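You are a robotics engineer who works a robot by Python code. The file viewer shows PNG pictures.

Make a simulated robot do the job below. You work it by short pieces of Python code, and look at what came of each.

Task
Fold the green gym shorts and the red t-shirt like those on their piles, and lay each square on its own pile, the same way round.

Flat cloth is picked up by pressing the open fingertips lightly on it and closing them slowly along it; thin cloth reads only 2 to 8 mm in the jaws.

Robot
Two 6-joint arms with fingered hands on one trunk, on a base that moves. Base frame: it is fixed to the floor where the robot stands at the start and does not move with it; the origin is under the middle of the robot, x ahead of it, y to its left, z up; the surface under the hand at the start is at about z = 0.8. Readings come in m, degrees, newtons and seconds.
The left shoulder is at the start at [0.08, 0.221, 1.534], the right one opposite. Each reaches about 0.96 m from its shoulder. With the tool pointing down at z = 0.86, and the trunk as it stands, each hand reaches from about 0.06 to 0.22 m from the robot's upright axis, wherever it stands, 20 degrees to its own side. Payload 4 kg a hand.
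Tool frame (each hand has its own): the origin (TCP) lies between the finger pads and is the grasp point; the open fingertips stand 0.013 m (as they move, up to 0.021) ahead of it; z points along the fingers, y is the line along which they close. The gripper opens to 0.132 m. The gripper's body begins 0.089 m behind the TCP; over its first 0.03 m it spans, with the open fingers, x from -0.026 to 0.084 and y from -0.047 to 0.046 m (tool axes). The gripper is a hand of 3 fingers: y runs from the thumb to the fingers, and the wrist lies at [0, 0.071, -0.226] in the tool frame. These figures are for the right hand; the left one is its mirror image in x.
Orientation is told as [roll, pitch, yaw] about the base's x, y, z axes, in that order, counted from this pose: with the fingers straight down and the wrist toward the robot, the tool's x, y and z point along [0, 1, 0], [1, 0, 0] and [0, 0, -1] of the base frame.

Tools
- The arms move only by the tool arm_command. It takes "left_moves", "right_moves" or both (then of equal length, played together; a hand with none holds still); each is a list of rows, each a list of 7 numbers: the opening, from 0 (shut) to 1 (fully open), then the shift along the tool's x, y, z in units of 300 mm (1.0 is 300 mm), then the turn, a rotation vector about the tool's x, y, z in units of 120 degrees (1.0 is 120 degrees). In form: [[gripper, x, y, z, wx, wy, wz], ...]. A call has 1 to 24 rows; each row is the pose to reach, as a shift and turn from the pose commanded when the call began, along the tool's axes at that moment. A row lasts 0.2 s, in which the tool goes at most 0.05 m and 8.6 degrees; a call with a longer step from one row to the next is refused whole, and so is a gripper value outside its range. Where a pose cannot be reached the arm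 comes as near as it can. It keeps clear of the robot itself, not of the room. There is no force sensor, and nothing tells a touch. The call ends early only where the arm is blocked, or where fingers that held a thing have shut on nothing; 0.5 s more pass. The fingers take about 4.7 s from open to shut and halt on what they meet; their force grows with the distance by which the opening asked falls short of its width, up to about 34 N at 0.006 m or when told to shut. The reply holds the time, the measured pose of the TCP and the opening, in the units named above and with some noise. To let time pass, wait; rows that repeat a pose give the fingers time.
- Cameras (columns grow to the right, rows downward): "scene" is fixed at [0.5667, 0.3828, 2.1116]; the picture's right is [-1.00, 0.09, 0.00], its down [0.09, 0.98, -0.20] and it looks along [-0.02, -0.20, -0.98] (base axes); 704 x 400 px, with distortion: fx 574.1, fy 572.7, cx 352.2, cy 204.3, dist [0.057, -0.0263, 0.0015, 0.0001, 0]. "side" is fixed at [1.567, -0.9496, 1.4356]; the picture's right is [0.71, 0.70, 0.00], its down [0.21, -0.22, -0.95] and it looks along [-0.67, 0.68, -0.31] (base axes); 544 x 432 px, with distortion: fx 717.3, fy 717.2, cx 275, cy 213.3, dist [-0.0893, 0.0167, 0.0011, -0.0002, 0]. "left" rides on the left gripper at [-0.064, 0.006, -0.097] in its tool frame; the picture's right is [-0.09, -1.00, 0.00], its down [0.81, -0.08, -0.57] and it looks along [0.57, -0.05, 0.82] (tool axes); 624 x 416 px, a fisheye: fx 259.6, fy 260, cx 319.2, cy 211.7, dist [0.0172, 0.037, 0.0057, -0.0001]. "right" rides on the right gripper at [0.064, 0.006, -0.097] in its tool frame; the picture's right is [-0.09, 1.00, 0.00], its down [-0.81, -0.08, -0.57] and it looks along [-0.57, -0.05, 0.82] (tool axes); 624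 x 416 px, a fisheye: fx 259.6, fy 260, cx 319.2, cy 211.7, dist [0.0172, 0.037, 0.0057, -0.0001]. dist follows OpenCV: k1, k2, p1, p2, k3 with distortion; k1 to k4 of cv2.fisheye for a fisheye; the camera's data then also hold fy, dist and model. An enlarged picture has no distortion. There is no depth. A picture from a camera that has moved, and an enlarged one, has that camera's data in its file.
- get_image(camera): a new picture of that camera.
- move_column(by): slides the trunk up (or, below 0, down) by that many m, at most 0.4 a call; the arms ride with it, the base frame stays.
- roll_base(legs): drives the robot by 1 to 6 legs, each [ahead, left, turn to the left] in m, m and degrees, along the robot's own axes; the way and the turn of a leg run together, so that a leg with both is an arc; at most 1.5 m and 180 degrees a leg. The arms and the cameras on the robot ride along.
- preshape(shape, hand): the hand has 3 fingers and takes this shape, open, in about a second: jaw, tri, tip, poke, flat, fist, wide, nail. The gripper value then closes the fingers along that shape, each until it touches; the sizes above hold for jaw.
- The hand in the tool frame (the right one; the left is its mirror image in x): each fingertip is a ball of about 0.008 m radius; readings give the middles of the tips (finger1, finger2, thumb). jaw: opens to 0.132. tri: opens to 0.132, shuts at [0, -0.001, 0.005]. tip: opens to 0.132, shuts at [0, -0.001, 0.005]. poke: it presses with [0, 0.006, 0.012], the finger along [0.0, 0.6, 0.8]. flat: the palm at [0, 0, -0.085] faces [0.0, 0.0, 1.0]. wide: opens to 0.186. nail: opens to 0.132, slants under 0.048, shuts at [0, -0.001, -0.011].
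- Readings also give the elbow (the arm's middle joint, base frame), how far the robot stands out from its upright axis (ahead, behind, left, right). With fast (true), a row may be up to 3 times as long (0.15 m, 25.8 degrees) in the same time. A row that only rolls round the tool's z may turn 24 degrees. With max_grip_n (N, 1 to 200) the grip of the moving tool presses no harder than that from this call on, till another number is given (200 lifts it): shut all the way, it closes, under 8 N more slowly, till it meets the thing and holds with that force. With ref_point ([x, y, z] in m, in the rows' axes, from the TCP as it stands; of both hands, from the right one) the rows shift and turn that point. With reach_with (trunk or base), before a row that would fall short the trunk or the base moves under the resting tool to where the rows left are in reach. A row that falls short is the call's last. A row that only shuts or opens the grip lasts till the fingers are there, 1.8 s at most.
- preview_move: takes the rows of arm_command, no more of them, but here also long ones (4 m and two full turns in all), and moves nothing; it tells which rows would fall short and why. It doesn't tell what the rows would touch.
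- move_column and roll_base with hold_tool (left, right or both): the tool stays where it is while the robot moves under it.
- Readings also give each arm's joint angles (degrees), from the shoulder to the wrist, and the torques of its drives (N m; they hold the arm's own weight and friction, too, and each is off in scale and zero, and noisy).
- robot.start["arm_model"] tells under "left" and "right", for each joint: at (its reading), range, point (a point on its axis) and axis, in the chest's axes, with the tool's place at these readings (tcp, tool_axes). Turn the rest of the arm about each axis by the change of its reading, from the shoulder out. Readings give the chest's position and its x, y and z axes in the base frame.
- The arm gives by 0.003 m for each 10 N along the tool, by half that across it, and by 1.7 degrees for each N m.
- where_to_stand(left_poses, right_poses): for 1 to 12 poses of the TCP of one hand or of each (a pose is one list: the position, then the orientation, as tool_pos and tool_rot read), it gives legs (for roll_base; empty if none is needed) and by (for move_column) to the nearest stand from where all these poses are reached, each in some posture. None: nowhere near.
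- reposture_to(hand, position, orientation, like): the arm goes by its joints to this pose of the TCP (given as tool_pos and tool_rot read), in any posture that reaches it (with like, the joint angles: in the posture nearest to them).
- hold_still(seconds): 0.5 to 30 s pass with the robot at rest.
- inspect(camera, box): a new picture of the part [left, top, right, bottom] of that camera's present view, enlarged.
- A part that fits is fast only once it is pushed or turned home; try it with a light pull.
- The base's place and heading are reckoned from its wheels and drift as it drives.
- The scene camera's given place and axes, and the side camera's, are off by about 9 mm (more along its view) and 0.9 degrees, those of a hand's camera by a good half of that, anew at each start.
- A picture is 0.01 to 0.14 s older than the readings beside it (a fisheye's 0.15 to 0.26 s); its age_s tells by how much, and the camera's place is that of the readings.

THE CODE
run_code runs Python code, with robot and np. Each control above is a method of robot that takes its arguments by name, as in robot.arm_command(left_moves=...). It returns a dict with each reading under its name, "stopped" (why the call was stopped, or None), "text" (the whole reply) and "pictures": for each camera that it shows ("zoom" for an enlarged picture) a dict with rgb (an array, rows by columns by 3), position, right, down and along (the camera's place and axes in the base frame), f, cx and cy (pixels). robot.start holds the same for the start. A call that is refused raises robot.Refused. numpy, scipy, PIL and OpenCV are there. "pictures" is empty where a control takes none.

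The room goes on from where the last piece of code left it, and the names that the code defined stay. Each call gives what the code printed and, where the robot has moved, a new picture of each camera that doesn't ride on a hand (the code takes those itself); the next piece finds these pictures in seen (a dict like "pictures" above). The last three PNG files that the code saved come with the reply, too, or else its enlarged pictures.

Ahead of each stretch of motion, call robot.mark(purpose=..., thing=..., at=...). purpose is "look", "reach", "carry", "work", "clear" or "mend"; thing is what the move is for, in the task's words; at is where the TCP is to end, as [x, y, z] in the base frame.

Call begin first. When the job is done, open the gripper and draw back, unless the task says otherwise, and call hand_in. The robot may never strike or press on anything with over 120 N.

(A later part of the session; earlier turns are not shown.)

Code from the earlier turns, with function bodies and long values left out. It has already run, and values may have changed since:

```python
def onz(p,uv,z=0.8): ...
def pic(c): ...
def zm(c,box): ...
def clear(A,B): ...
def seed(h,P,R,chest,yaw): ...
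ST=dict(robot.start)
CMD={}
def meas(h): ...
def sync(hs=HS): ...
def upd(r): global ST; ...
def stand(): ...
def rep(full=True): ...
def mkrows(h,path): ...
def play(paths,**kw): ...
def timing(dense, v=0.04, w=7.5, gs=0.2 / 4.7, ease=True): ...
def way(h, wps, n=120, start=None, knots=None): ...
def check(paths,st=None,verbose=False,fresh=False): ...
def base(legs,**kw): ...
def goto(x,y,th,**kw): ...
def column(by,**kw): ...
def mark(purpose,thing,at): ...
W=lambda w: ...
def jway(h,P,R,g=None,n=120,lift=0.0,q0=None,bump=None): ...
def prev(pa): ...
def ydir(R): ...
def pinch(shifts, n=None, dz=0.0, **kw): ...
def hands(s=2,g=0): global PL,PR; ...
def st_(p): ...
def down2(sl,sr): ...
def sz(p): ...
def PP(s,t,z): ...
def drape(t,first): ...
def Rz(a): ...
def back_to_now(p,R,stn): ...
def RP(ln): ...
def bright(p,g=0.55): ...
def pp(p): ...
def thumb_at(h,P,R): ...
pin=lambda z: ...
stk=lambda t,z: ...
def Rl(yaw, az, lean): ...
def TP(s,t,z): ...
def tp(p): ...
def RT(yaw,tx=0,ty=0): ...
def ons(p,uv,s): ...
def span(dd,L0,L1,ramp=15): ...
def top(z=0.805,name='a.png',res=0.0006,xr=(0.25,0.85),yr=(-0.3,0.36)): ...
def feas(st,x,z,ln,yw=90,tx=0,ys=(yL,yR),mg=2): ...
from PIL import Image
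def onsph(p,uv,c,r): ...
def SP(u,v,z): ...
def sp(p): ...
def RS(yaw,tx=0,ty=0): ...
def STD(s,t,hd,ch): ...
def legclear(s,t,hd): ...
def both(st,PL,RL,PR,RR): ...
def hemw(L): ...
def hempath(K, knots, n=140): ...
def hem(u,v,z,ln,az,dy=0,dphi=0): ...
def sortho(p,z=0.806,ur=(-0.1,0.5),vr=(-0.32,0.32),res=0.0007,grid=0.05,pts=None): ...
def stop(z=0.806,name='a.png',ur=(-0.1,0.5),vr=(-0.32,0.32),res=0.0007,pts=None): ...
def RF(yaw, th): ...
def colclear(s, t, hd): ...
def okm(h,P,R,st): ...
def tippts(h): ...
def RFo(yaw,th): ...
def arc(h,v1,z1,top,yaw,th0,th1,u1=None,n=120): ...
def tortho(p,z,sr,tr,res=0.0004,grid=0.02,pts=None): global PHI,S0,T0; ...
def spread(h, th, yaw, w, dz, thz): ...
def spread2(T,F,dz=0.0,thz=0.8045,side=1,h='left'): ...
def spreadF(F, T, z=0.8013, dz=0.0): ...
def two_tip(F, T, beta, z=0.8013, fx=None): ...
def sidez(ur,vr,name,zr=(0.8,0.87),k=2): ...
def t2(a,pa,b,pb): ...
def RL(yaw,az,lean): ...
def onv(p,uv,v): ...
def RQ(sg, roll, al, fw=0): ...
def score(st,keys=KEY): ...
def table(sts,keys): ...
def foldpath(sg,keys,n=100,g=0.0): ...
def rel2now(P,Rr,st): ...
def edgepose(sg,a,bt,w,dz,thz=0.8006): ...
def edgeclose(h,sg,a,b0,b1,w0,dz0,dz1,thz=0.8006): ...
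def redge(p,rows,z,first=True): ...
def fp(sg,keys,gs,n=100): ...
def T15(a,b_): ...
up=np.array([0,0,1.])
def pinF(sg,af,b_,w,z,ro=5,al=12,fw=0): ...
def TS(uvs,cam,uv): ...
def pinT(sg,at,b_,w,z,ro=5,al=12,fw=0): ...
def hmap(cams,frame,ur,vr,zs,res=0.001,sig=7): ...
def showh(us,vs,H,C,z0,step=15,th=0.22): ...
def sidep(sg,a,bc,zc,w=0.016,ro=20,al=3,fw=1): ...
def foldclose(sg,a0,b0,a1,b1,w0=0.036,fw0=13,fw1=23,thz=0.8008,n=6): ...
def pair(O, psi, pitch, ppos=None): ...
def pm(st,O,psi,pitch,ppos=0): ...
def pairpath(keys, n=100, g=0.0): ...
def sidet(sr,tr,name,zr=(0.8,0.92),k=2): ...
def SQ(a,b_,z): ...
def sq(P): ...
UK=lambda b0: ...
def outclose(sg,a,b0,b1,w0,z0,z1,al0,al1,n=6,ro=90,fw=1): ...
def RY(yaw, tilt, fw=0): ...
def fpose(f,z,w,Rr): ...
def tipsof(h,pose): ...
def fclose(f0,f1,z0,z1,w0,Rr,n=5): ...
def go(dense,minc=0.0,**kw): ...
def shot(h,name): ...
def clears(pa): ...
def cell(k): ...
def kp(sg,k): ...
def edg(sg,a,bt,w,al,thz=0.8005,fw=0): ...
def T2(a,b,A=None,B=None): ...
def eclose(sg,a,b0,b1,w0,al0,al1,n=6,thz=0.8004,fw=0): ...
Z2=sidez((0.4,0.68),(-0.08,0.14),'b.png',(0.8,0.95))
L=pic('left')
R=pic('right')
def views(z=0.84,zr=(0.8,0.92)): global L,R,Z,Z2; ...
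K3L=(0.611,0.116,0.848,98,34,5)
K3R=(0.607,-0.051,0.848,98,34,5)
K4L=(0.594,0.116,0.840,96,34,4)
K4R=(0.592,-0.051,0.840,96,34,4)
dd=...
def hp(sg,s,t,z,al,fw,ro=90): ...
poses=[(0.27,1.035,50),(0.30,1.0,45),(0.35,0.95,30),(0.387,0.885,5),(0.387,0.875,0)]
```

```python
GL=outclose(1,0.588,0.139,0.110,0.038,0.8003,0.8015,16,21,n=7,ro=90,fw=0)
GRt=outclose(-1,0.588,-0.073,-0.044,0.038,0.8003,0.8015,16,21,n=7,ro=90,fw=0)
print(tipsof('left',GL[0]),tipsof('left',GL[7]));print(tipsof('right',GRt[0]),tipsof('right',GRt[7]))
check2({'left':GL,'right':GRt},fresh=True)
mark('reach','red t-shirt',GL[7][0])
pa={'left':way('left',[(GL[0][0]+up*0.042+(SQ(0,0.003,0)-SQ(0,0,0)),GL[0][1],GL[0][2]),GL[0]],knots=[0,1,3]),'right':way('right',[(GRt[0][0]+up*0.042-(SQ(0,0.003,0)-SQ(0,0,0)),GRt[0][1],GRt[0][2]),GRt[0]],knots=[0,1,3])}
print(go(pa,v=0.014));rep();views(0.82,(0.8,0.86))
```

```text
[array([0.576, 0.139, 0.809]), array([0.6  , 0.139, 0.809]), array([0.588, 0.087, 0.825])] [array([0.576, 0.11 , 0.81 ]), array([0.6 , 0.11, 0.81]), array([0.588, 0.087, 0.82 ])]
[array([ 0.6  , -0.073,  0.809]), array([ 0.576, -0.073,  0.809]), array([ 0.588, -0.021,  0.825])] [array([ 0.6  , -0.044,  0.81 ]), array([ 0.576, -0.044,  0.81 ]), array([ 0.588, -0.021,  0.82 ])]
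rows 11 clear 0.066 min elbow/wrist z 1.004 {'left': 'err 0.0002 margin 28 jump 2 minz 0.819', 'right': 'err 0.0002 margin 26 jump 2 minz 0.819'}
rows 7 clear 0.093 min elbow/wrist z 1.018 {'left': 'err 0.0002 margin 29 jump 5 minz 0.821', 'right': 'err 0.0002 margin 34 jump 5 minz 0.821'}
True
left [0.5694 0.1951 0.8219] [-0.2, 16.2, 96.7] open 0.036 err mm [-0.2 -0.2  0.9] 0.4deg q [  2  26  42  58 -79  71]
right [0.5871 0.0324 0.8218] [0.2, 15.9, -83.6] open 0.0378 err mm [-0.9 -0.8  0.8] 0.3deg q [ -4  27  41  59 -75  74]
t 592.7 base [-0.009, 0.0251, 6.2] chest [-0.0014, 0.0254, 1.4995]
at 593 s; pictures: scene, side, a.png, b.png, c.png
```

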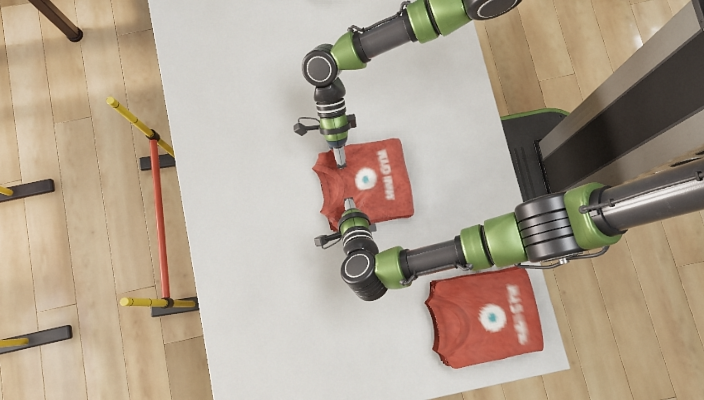

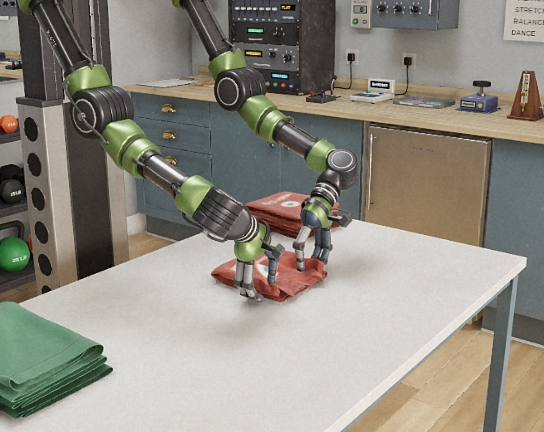

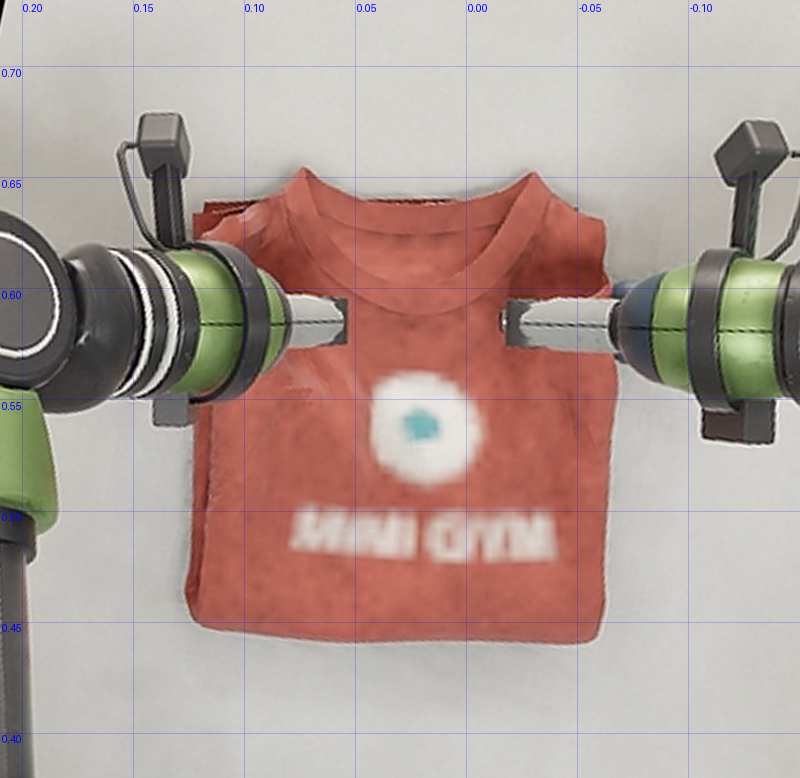

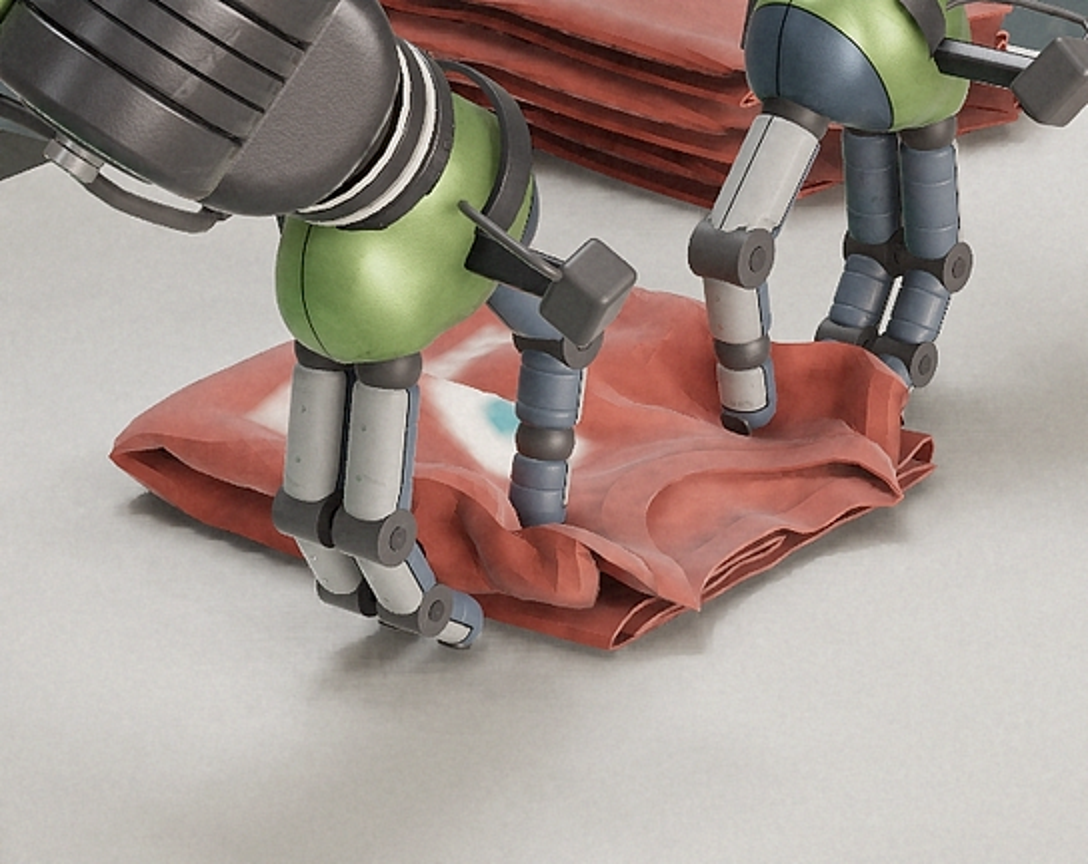

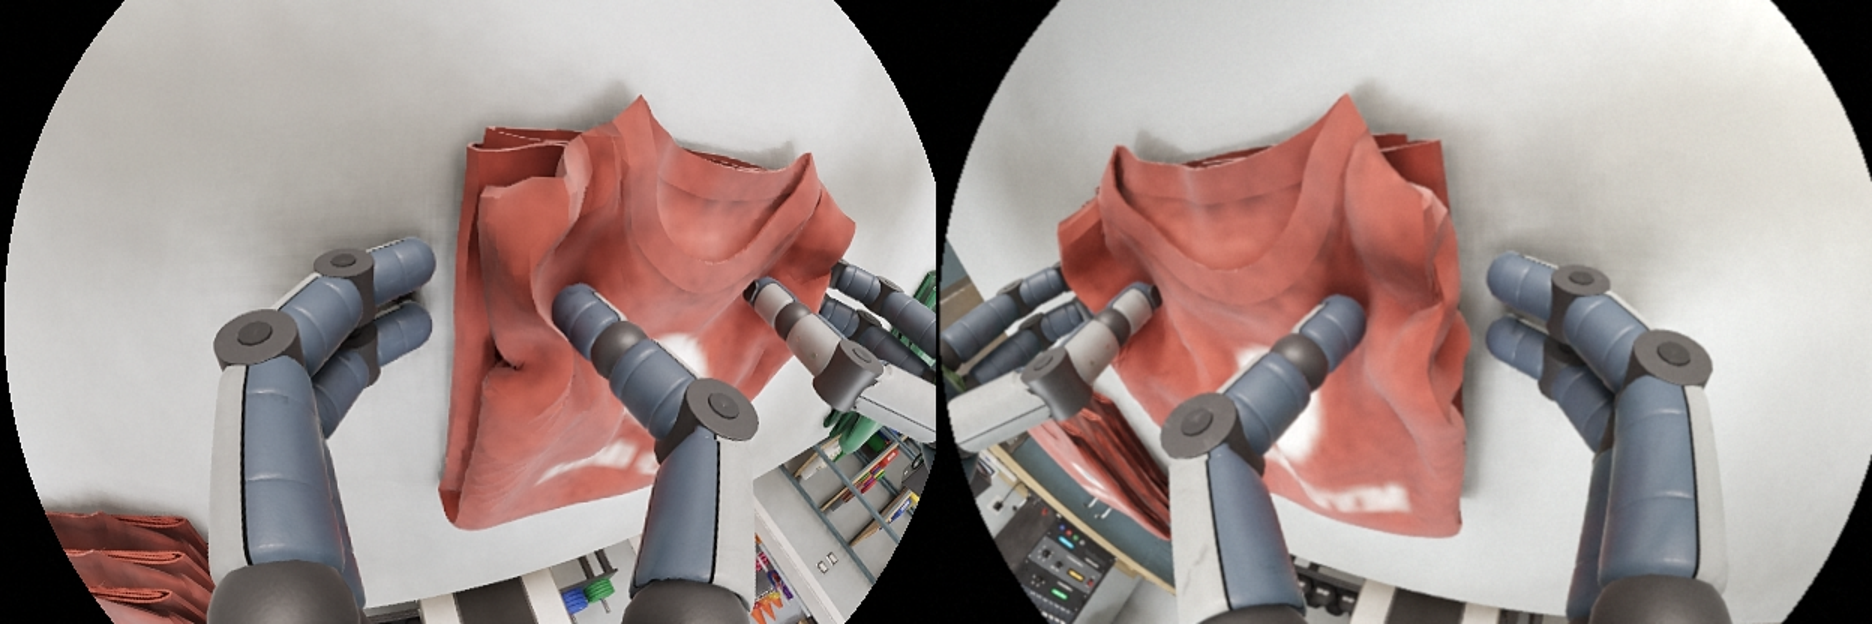

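```python
GL=outclose(1,0.588,0.139,0.108,0.038,0.8003,0.8008,15,21,n=7,ro=90,fw=0)
GRt=outclose(-1,0.588,-0.073,-0.041,0.038,0.8003,0.8008,15,21,n=7,ro=90,fw=0)
pa={'left':GL[1:],'right':GRt[1:]};print(prev(pa) and play(pa));rep();print(ST['left_fingertips'],ST['right_fingertips']);views(0.82,(0.8,0.86))
```

```text
True
left [0.5717 0.1793 0.8187] [0.2, 21.0, 96.8] open 0.0136 err mm [ 0.4 -0.3  0.5] 0.3deg q [  2  29  34  63 -79  66]
right [0.5855 0.0486 0.8192] [-0.2, 20.9, -83.7] open 0.0124 err mm [-0.6 -1.3  1. ] 0.2deg q [ -4  30  34  65 -74  68]
t 595.3 base [-0.009, 0.025, 6.2] chest [-0.0009, 0.0254, 1.4994]
[[-0.0123, 0.0084, 0.0026], [0.0124, 0.0102, 0.0027], [0.0005, -0.0059, -0.0012]] [[0.0118, 0.0084, 0.0029], [-0.012, 0.0096, 0.003], [-0.0007, -0.0059, -0.0013]]
at 595 s; pictures: scene, side, a.png, b.png, c.png
```

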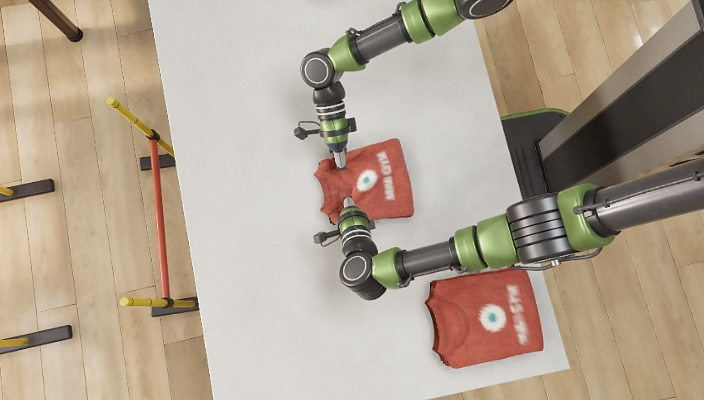

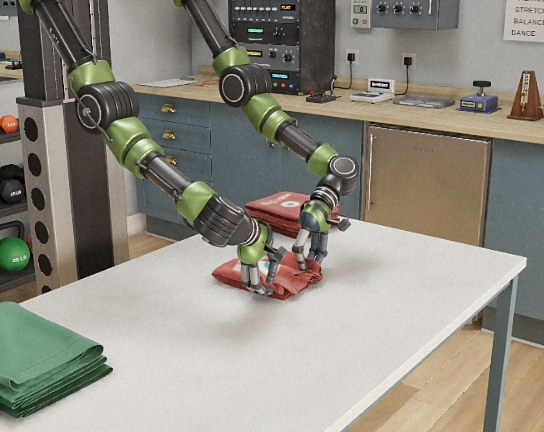

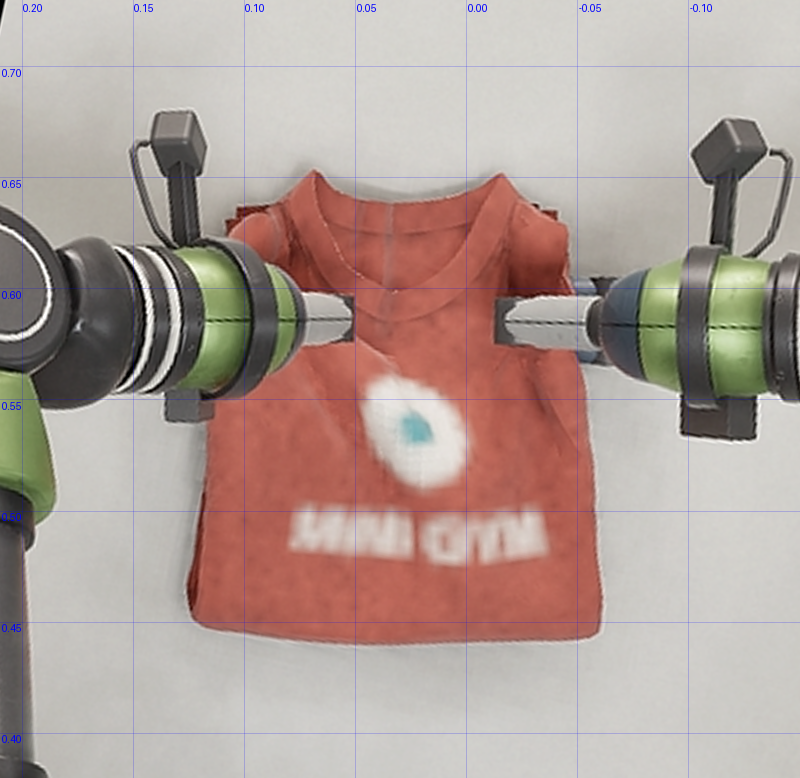

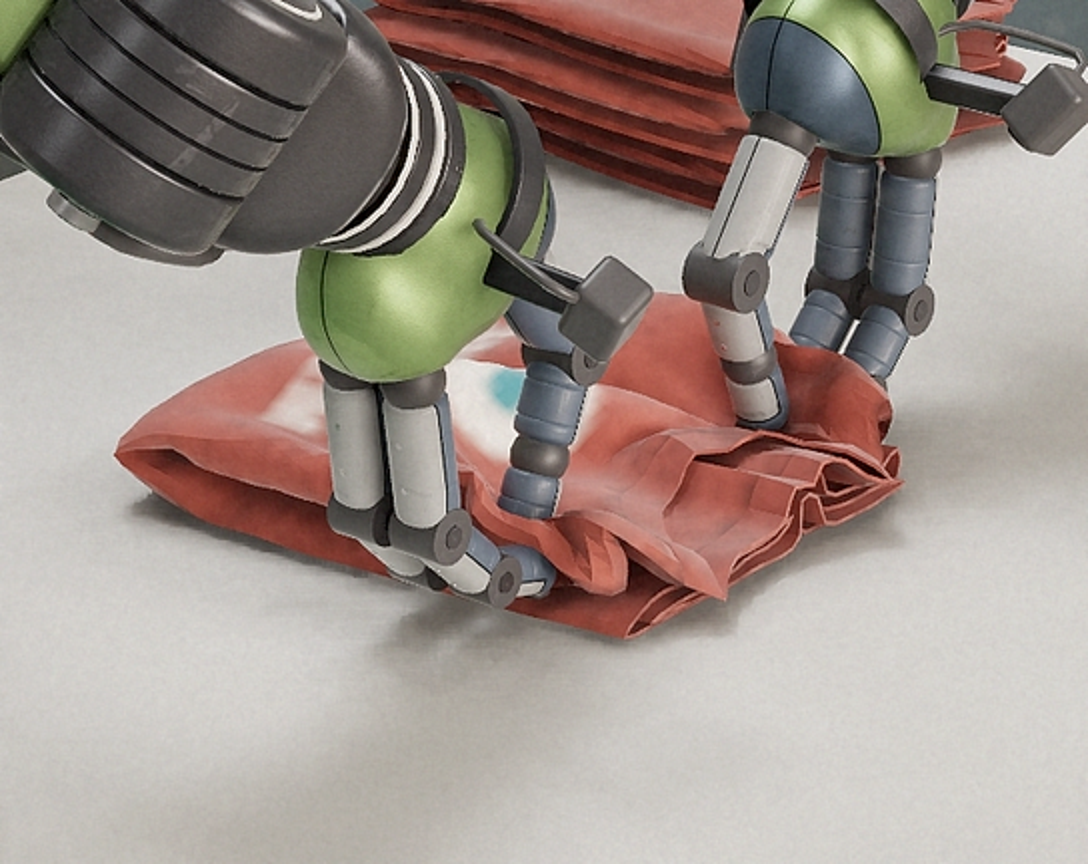

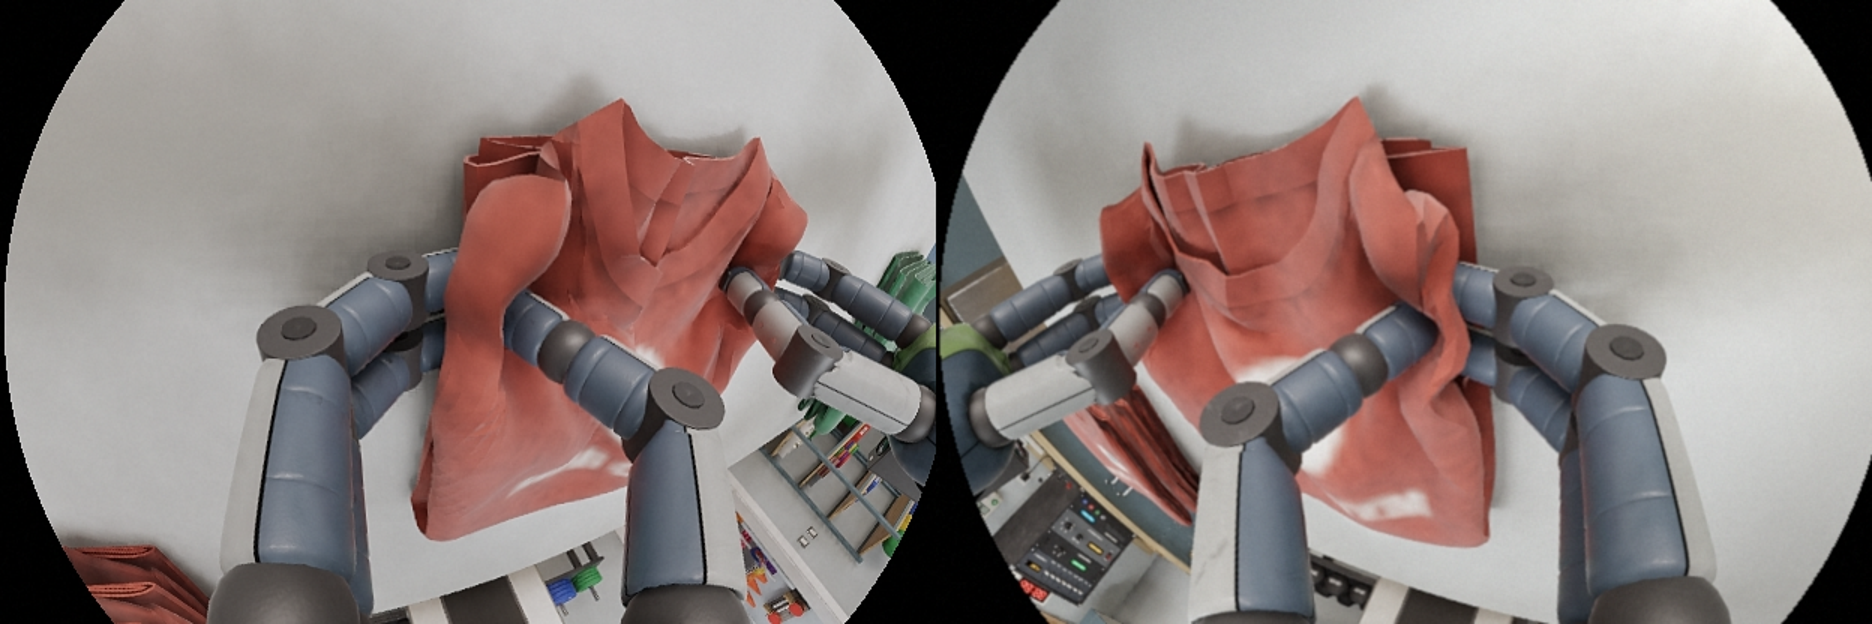

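```python
sidez((0.55,0.65),(-0.07,-0.0),'a.png',(0.8,0.84))
for h,bx,nm in [('right',[290,90,420,290],'b.png'),('left',[230,90,370,300],'c.png')]:
    Zz=zm(h,bx);Image.fromarray(bright(Zz,0.85)['rgb'].astype(np.uint8)).resize((1000,1000),Image.BICUBIC).save(nm)
print(tippts('left'),tippts('right'))
```

```text
[array([0.6  , 0.106, 0.813]), array([0.576, 0.107, 0.812]), array([0.587, 0.094, 0.821])] [array([ 0.6  , -0.039,  0.813]), array([ 0.576, -0.04 ,  0.812]), array([ 0.587, -0.027,  0.822])]
at 595 s; pictures: a.png, b.png, c.png
```

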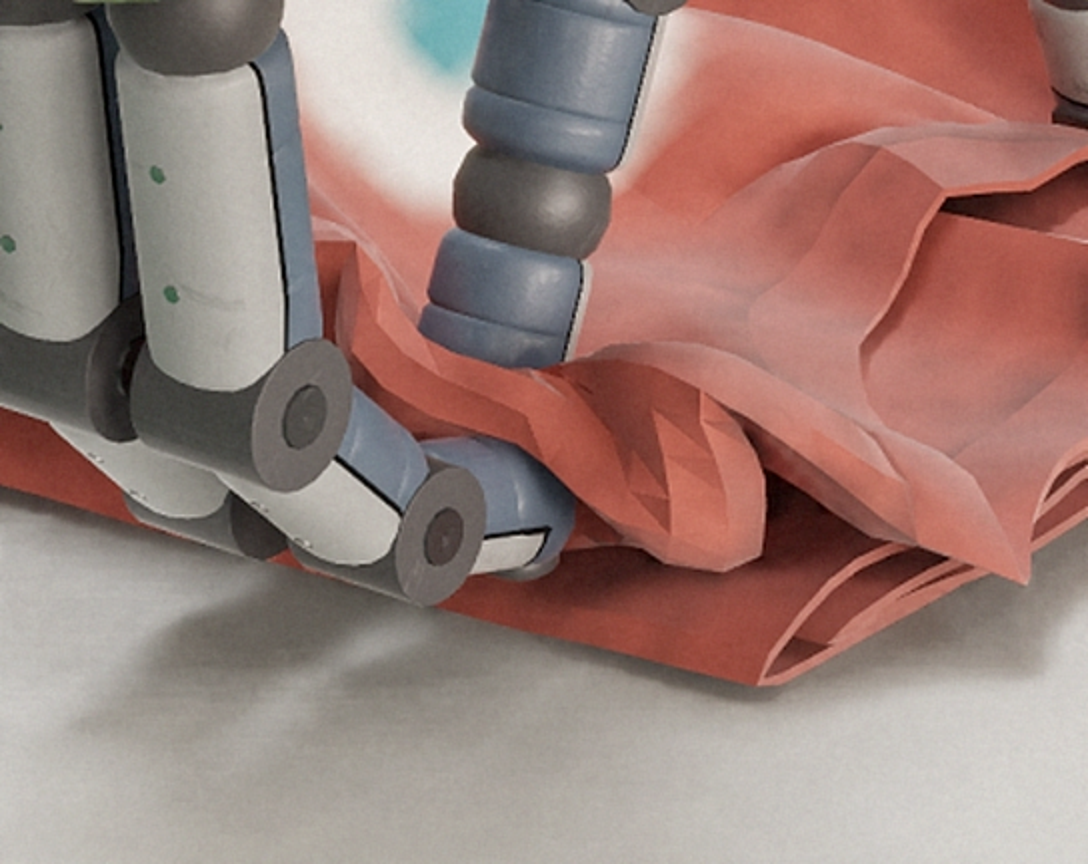

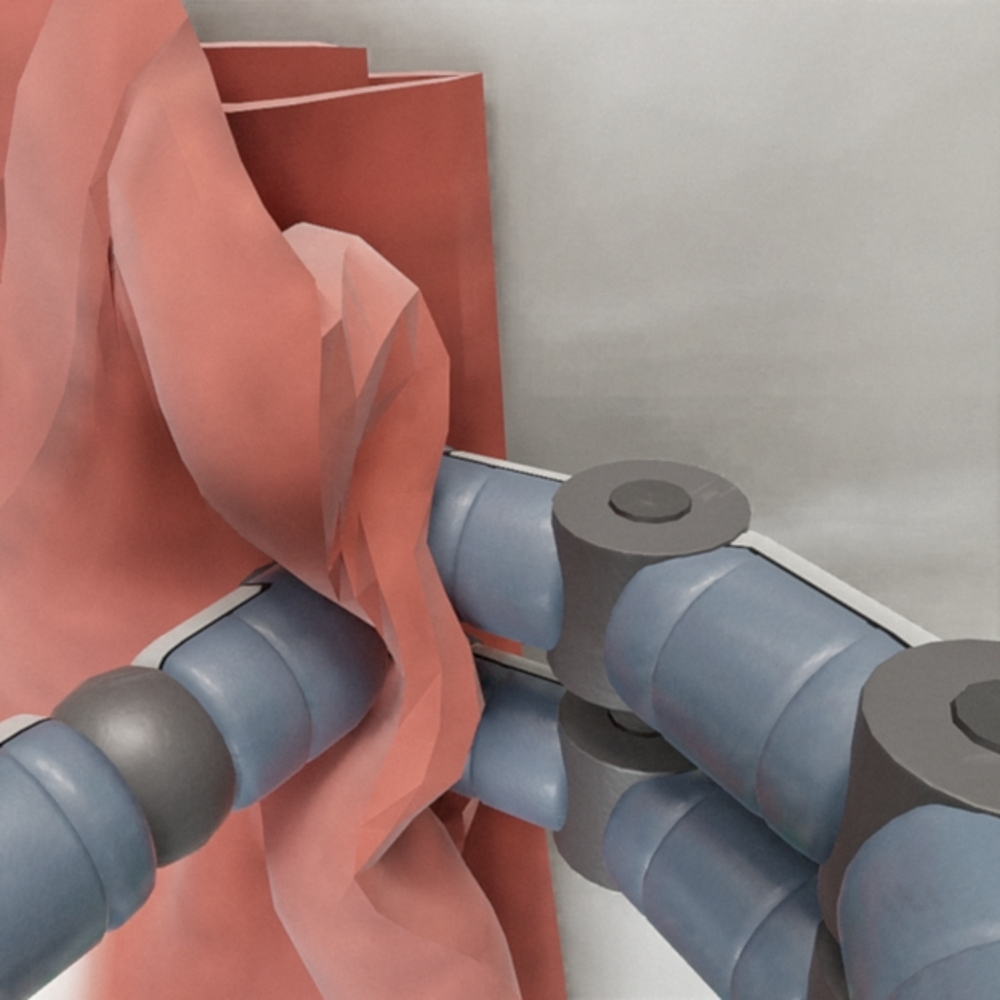

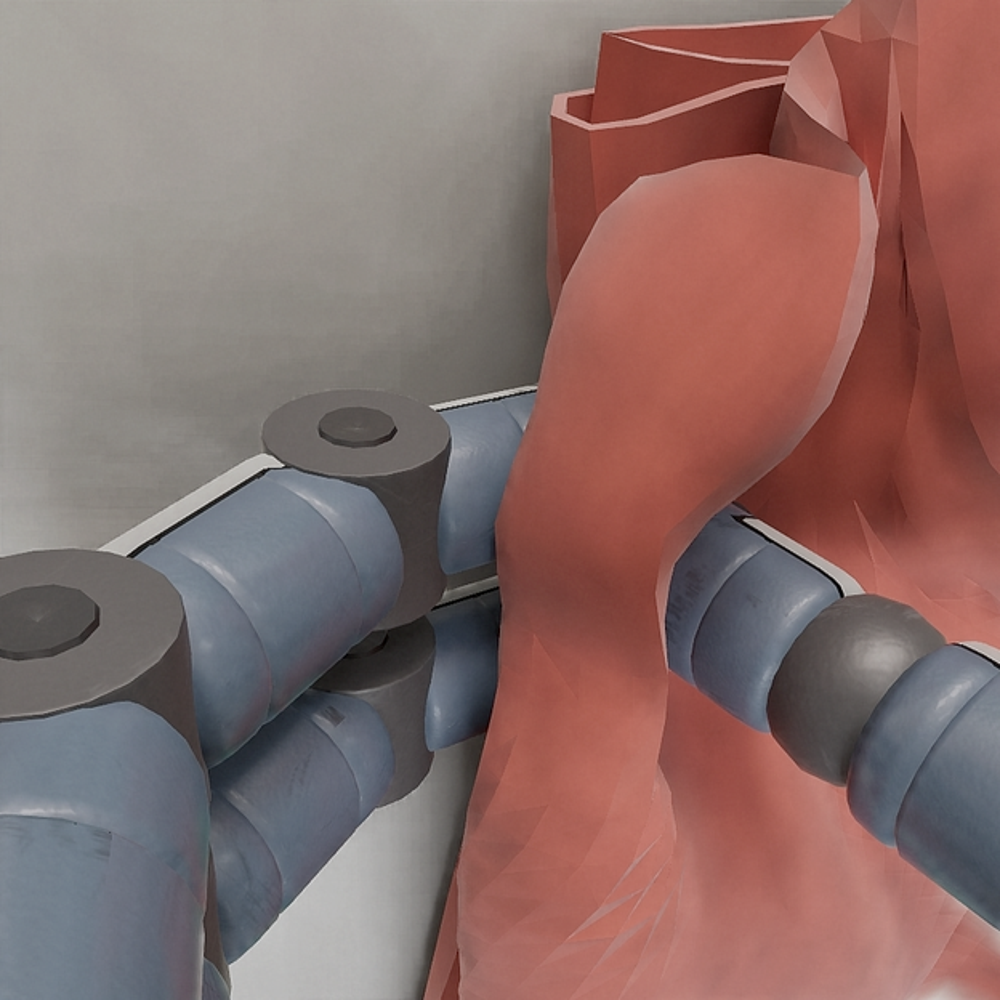

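```python
mark('mend','red t-shirt',SQ(0.588,0.113,0.835))
dv=SQ(0,1,0)-SQ(0,0,0)
def relpath(sg,bf):
    h='left' if sg>0 else 'right';p,Rr=CMD[h]
    a=pinF(sg,0.588,bf-sg*0.002,0.03,0.8012,90,20,0);b=pinF(sg,0.588,bf,0.038,0.814,90,16,0)
    return way(h,[(p+sg*0.007*dv,None,0),a,b],knots=[0,1,3,4])
print(go({'left':relpath(1,0.140),'right':relpath(-1,-0.074)},v=0.008));rep();views(0.82,(0.8,0.86))
```

```text
rows 10 clear 0.068 min elbow/wrist z 1.004 {'left': 'err 0.0001 margin 28 jump 5 minz 0.818', 'right': 'err 0.0001 margin 26 jump 6 minz 0.818'}
True
left [0.5695 0.196  0.8354] [0.0, 16.0, 96.4] open 0.0376 err mm [ 0.1 -0.3  0.7] 0.1deg q [  2  25  47  57 -82  74]
right [0.587  0.032  0.8357] [0.1, 16.0, -83.6] open 0.0368 err mm [-1.1 -0.2  1. ] 0.2deg q [ -4  25  47  58 -77  77]
t 597.9 base [-0.009, 0.0251, 6.2] chest [-0.0007, 0.0255, 1.4994]
at 598 s; pictures: scene, side, a.png, b.png, c.png
```

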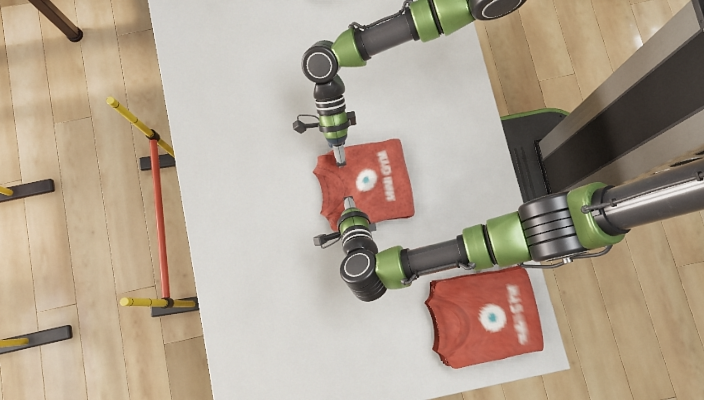

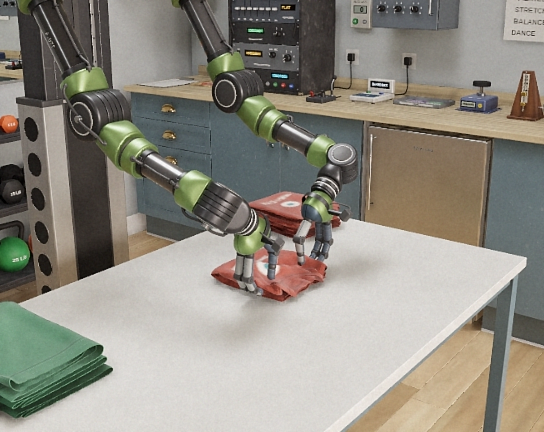

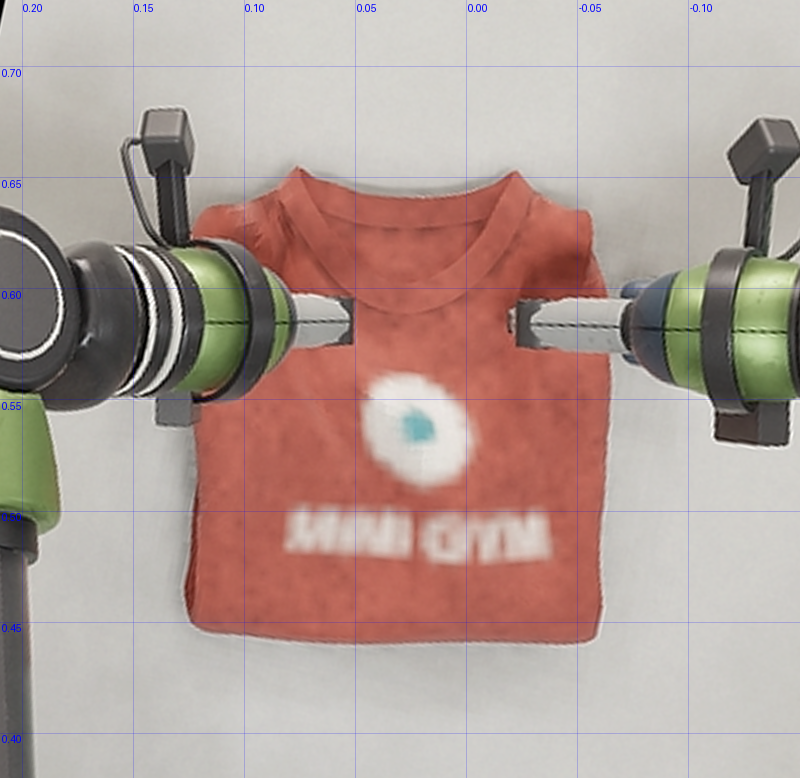

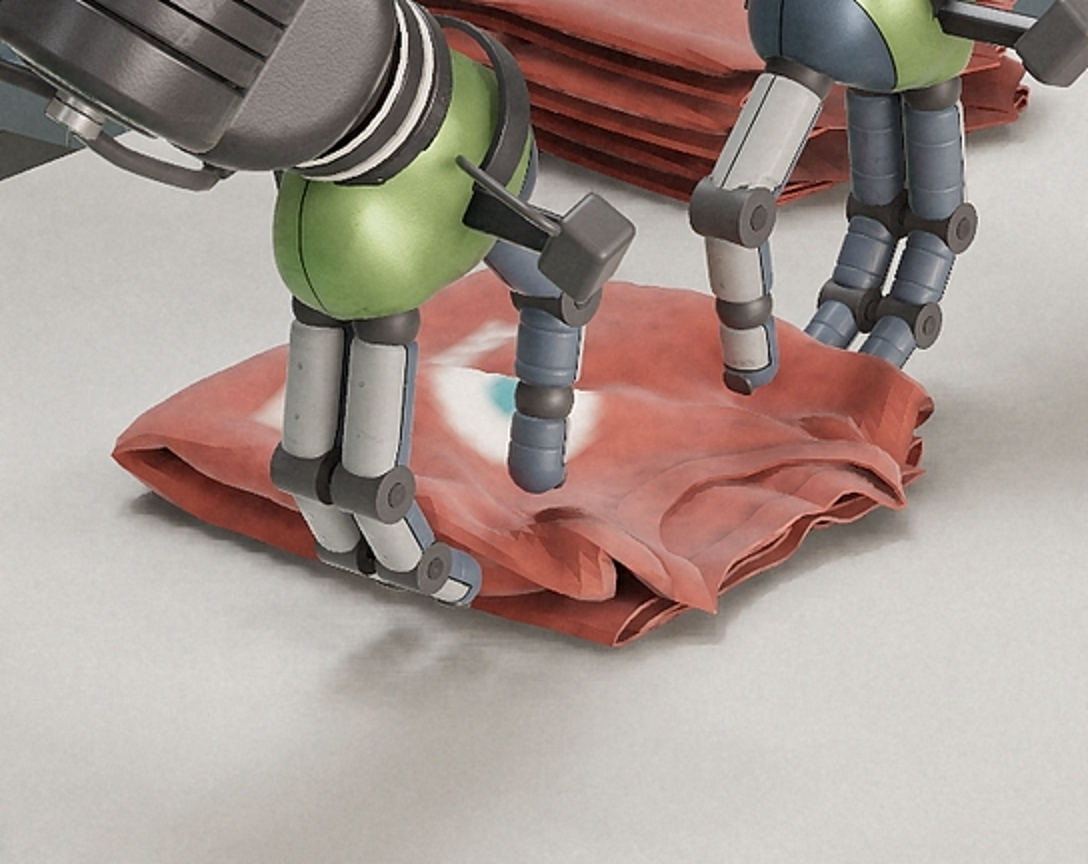

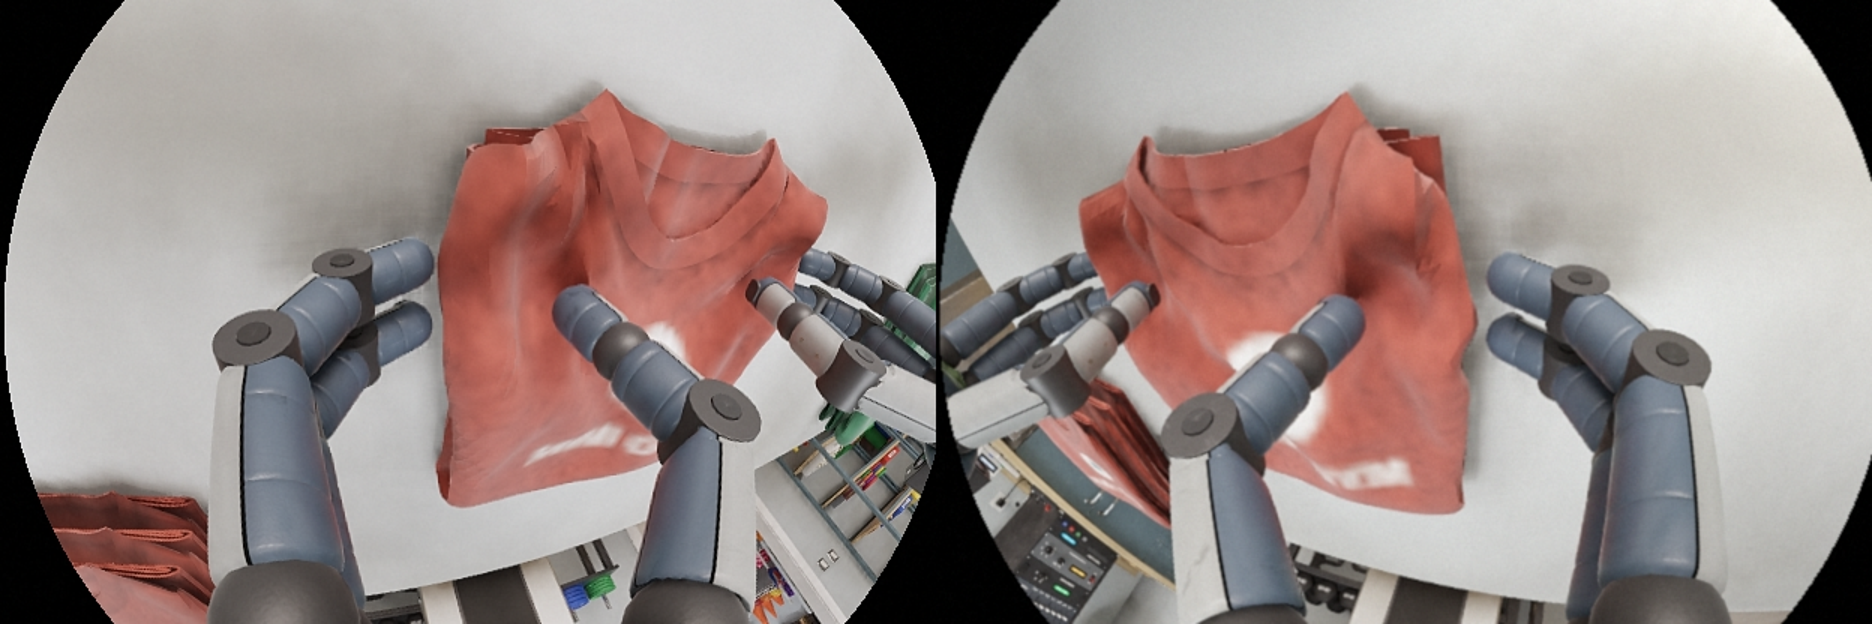

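```python
P0L=pinF(1,0.588,0.138,0.038,0.8001,90,7,0);P0R=pinF(-1,0.588,-0.073,0.038,0.8001,90,7,0)
print(tipsof('left',P0L),tipsof('right',P0R))
pa={'left':way('left',[P0L]),'right':way('right',[P0R])}
print(go(pa,v=0.007,w=3));rep();print(tippts('left'),tippts('right'));views(0.82,(0.8,0.86))
```

```text
[array([0.576, 0.138, 0.809]), array([0.6  , 0.138, 0.809]), array([0.588, 0.084, 0.816])] [array([ 0.6  , -0.073,  0.809]), array([ 0.576, -0.073,  0.809]), array([ 0.588, -0.019,  0.816])]
rows 5 clear 0.076 min elbow/wrist z 1.032 {'left': 'err 0.0001 margin 35 jump 3 minz 0.817', 'right': 'err 0.0001 margin 39 jump 4 minz 0.817'}
True
left [0.5702 0.1923 0.8186] [0.0, 7.3, 96.3] open 0.0378 err mm [ 0.3 -0.3  1.8] 0.4deg q [ -2  25  47  49 -76  78]
right [0.5869 0.0345 0.8187] [0.1, 7.3, -83.6] open 0.037 err mm [-0.9 -0.4  1.9] 0.3deg q [ -8  26  46  50 -72  81]
t 599.3 base [-0.009, 0.025, 6.2] chest [-0.0014, 0.0253, 1.4995]
[array([0.6  , 0.138, 0.809]), array([0.577, 0.138, 0.809]), array([0.588, 0.083, 0.817])] [array([ 0.6  , -0.073,  0.808]), array([ 0.576, -0.073,  0.807]), array([ 0.588, -0.019,  0.816])]
at 599 s; pictures: scene, side, a.png, b.png, c.png
```

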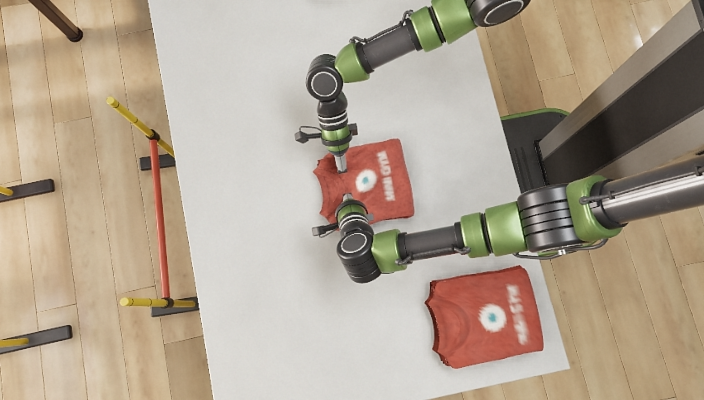

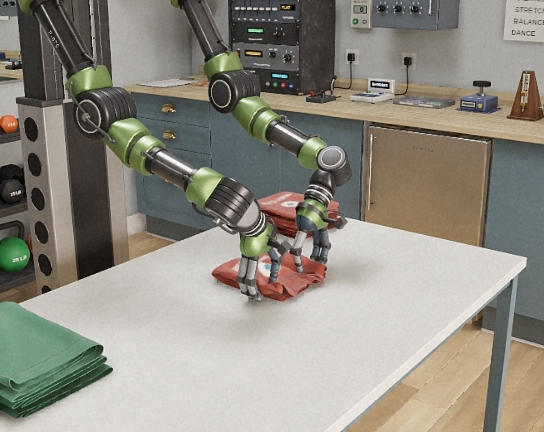

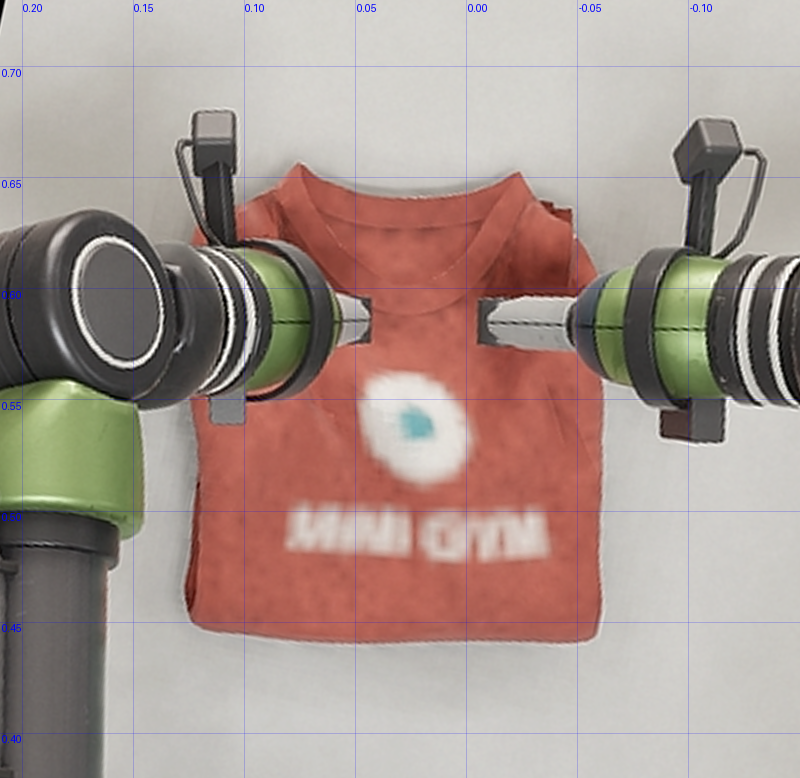

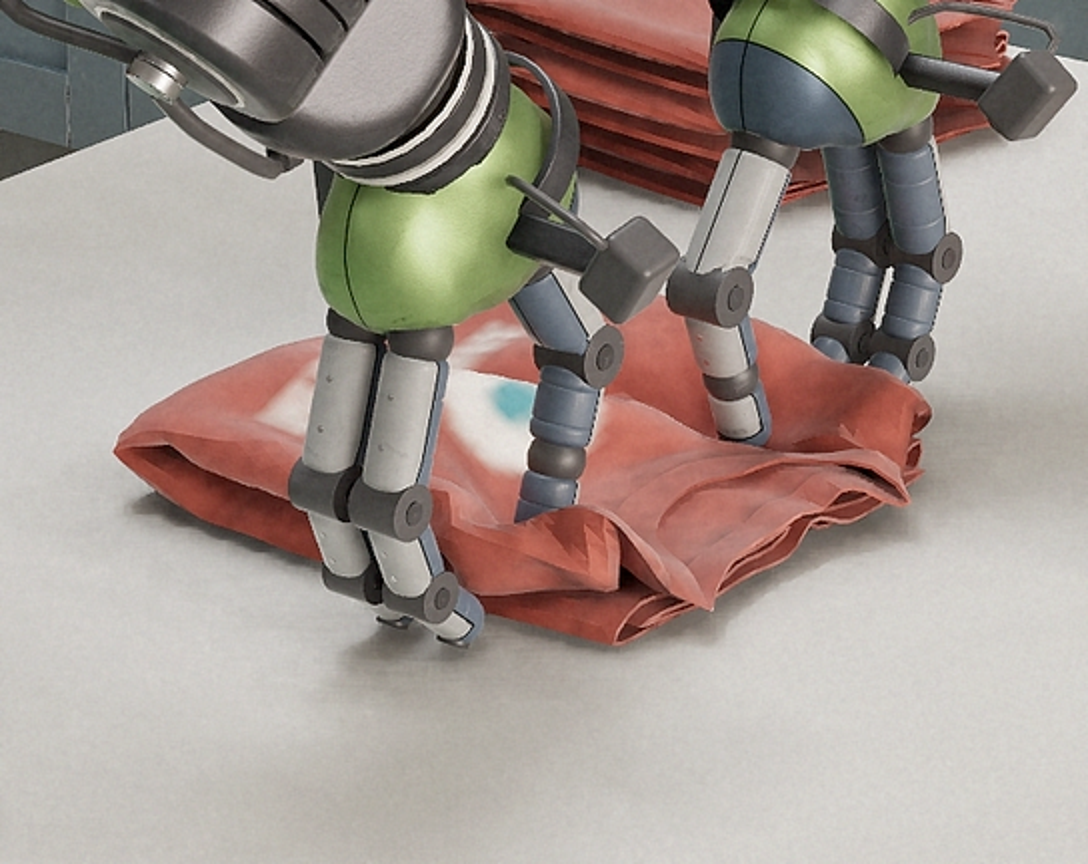

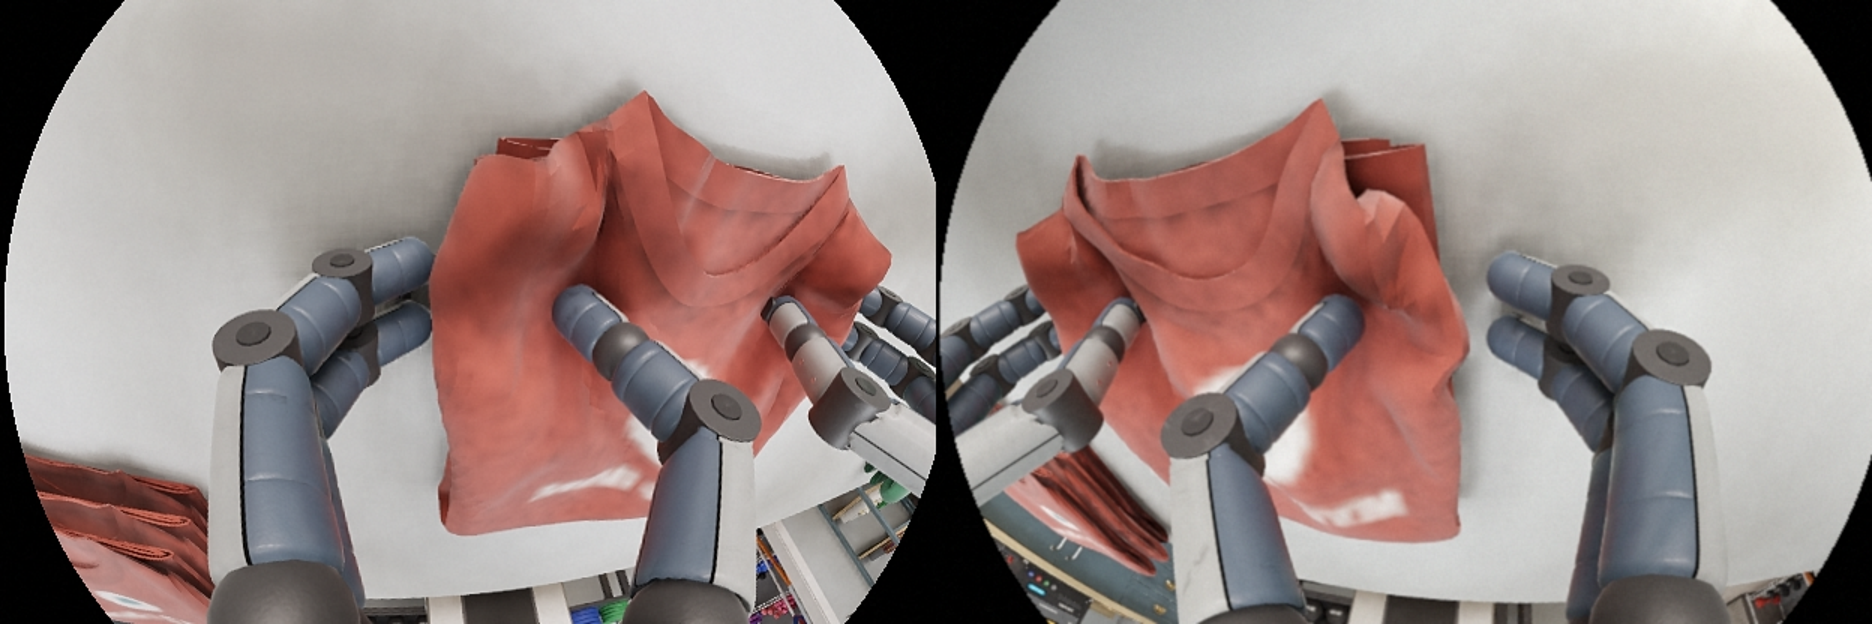

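```python
def sweep(sg,a,bt,w0,w1,zf,zt,n):
    o=[]
    for i in range(n+1):
        w=w0+(w1-w0)*i/n;D=w+0.017;al=np.degrees(np.arcsin((zt-zf-0.0015)/D))
        o.append(pinF(sg,a,bt+sg*D*np.cos(np.radians(al)),w,zf,90,al,0))
    return o
SL=sweep(1,0.588,0.0835,0.038,0.012,0.7988,0.8075,7);SR=sweep(-1,0.588,-0.0185,0.038,0.012,0.7990,0.8075,7)
print(tipsof('left',SL[0]),tipsof('left',SL[-1]))
pa={'left':SL,'right':SR};print(prev(pa) and play(pa));rep();print(tippts('left'),tippts('right'))
def closeups():
    sidez((0.55,0.65),(-0.07,-0.0),'a.png',(0.8,0.84))
    for h,bx,nm in [('right',[290,90,420,290],'b.png'),('left',[230,90,370,300],'c.png')]:
        Zz=zm(h,bx);Image.fromarray(bright(Zz,0.85)['rgb'].astype(np.uint8)).resize((900,900),Image.BICUBIC).save(nm)
closeups()
```

```text
[array([0.576, 0.138, 0.807]), array([0.6  , 0.138, 0.807]), array([0.588, 0.084, 0.815])] [array([0.576, 0.112, 0.807]), array([0.6  , 0.112, 0.807]), array([0.588, 0.084, 0.815])]
True
left [0.5719 0.1797 0.8173] [0.0, 14.5, 96.3] open 0.0124 err mm [ 0.6 -0.5  1.7] 0.2deg q [  0  27  41  57 -77  72]
right [0.5855 0.0463 0.8178] [0.2, 13.9, -83.6] open 0.0106 err mm [-0.9 -1.   2.1] 0.3deg q [ -6  27  41  57 -72  75]
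t 601.4 base [-0.009, 0.025, 6.2] chest [-0.0014, 0.0254, 1.4994]
[array([0.6  , 0.109, 0.81 ]), array([0.576, 0.108, 0.809]), array([0.587, 0.09 , 0.817])] [array([ 0.6  , -0.042,  0.81 ]), array([ 0.575, -0.043,  0.81 ]), array([ 0.588, -0.026,  0.817])]
at 603 s; pictures: scene, side, a.png, b.png, c.png
```

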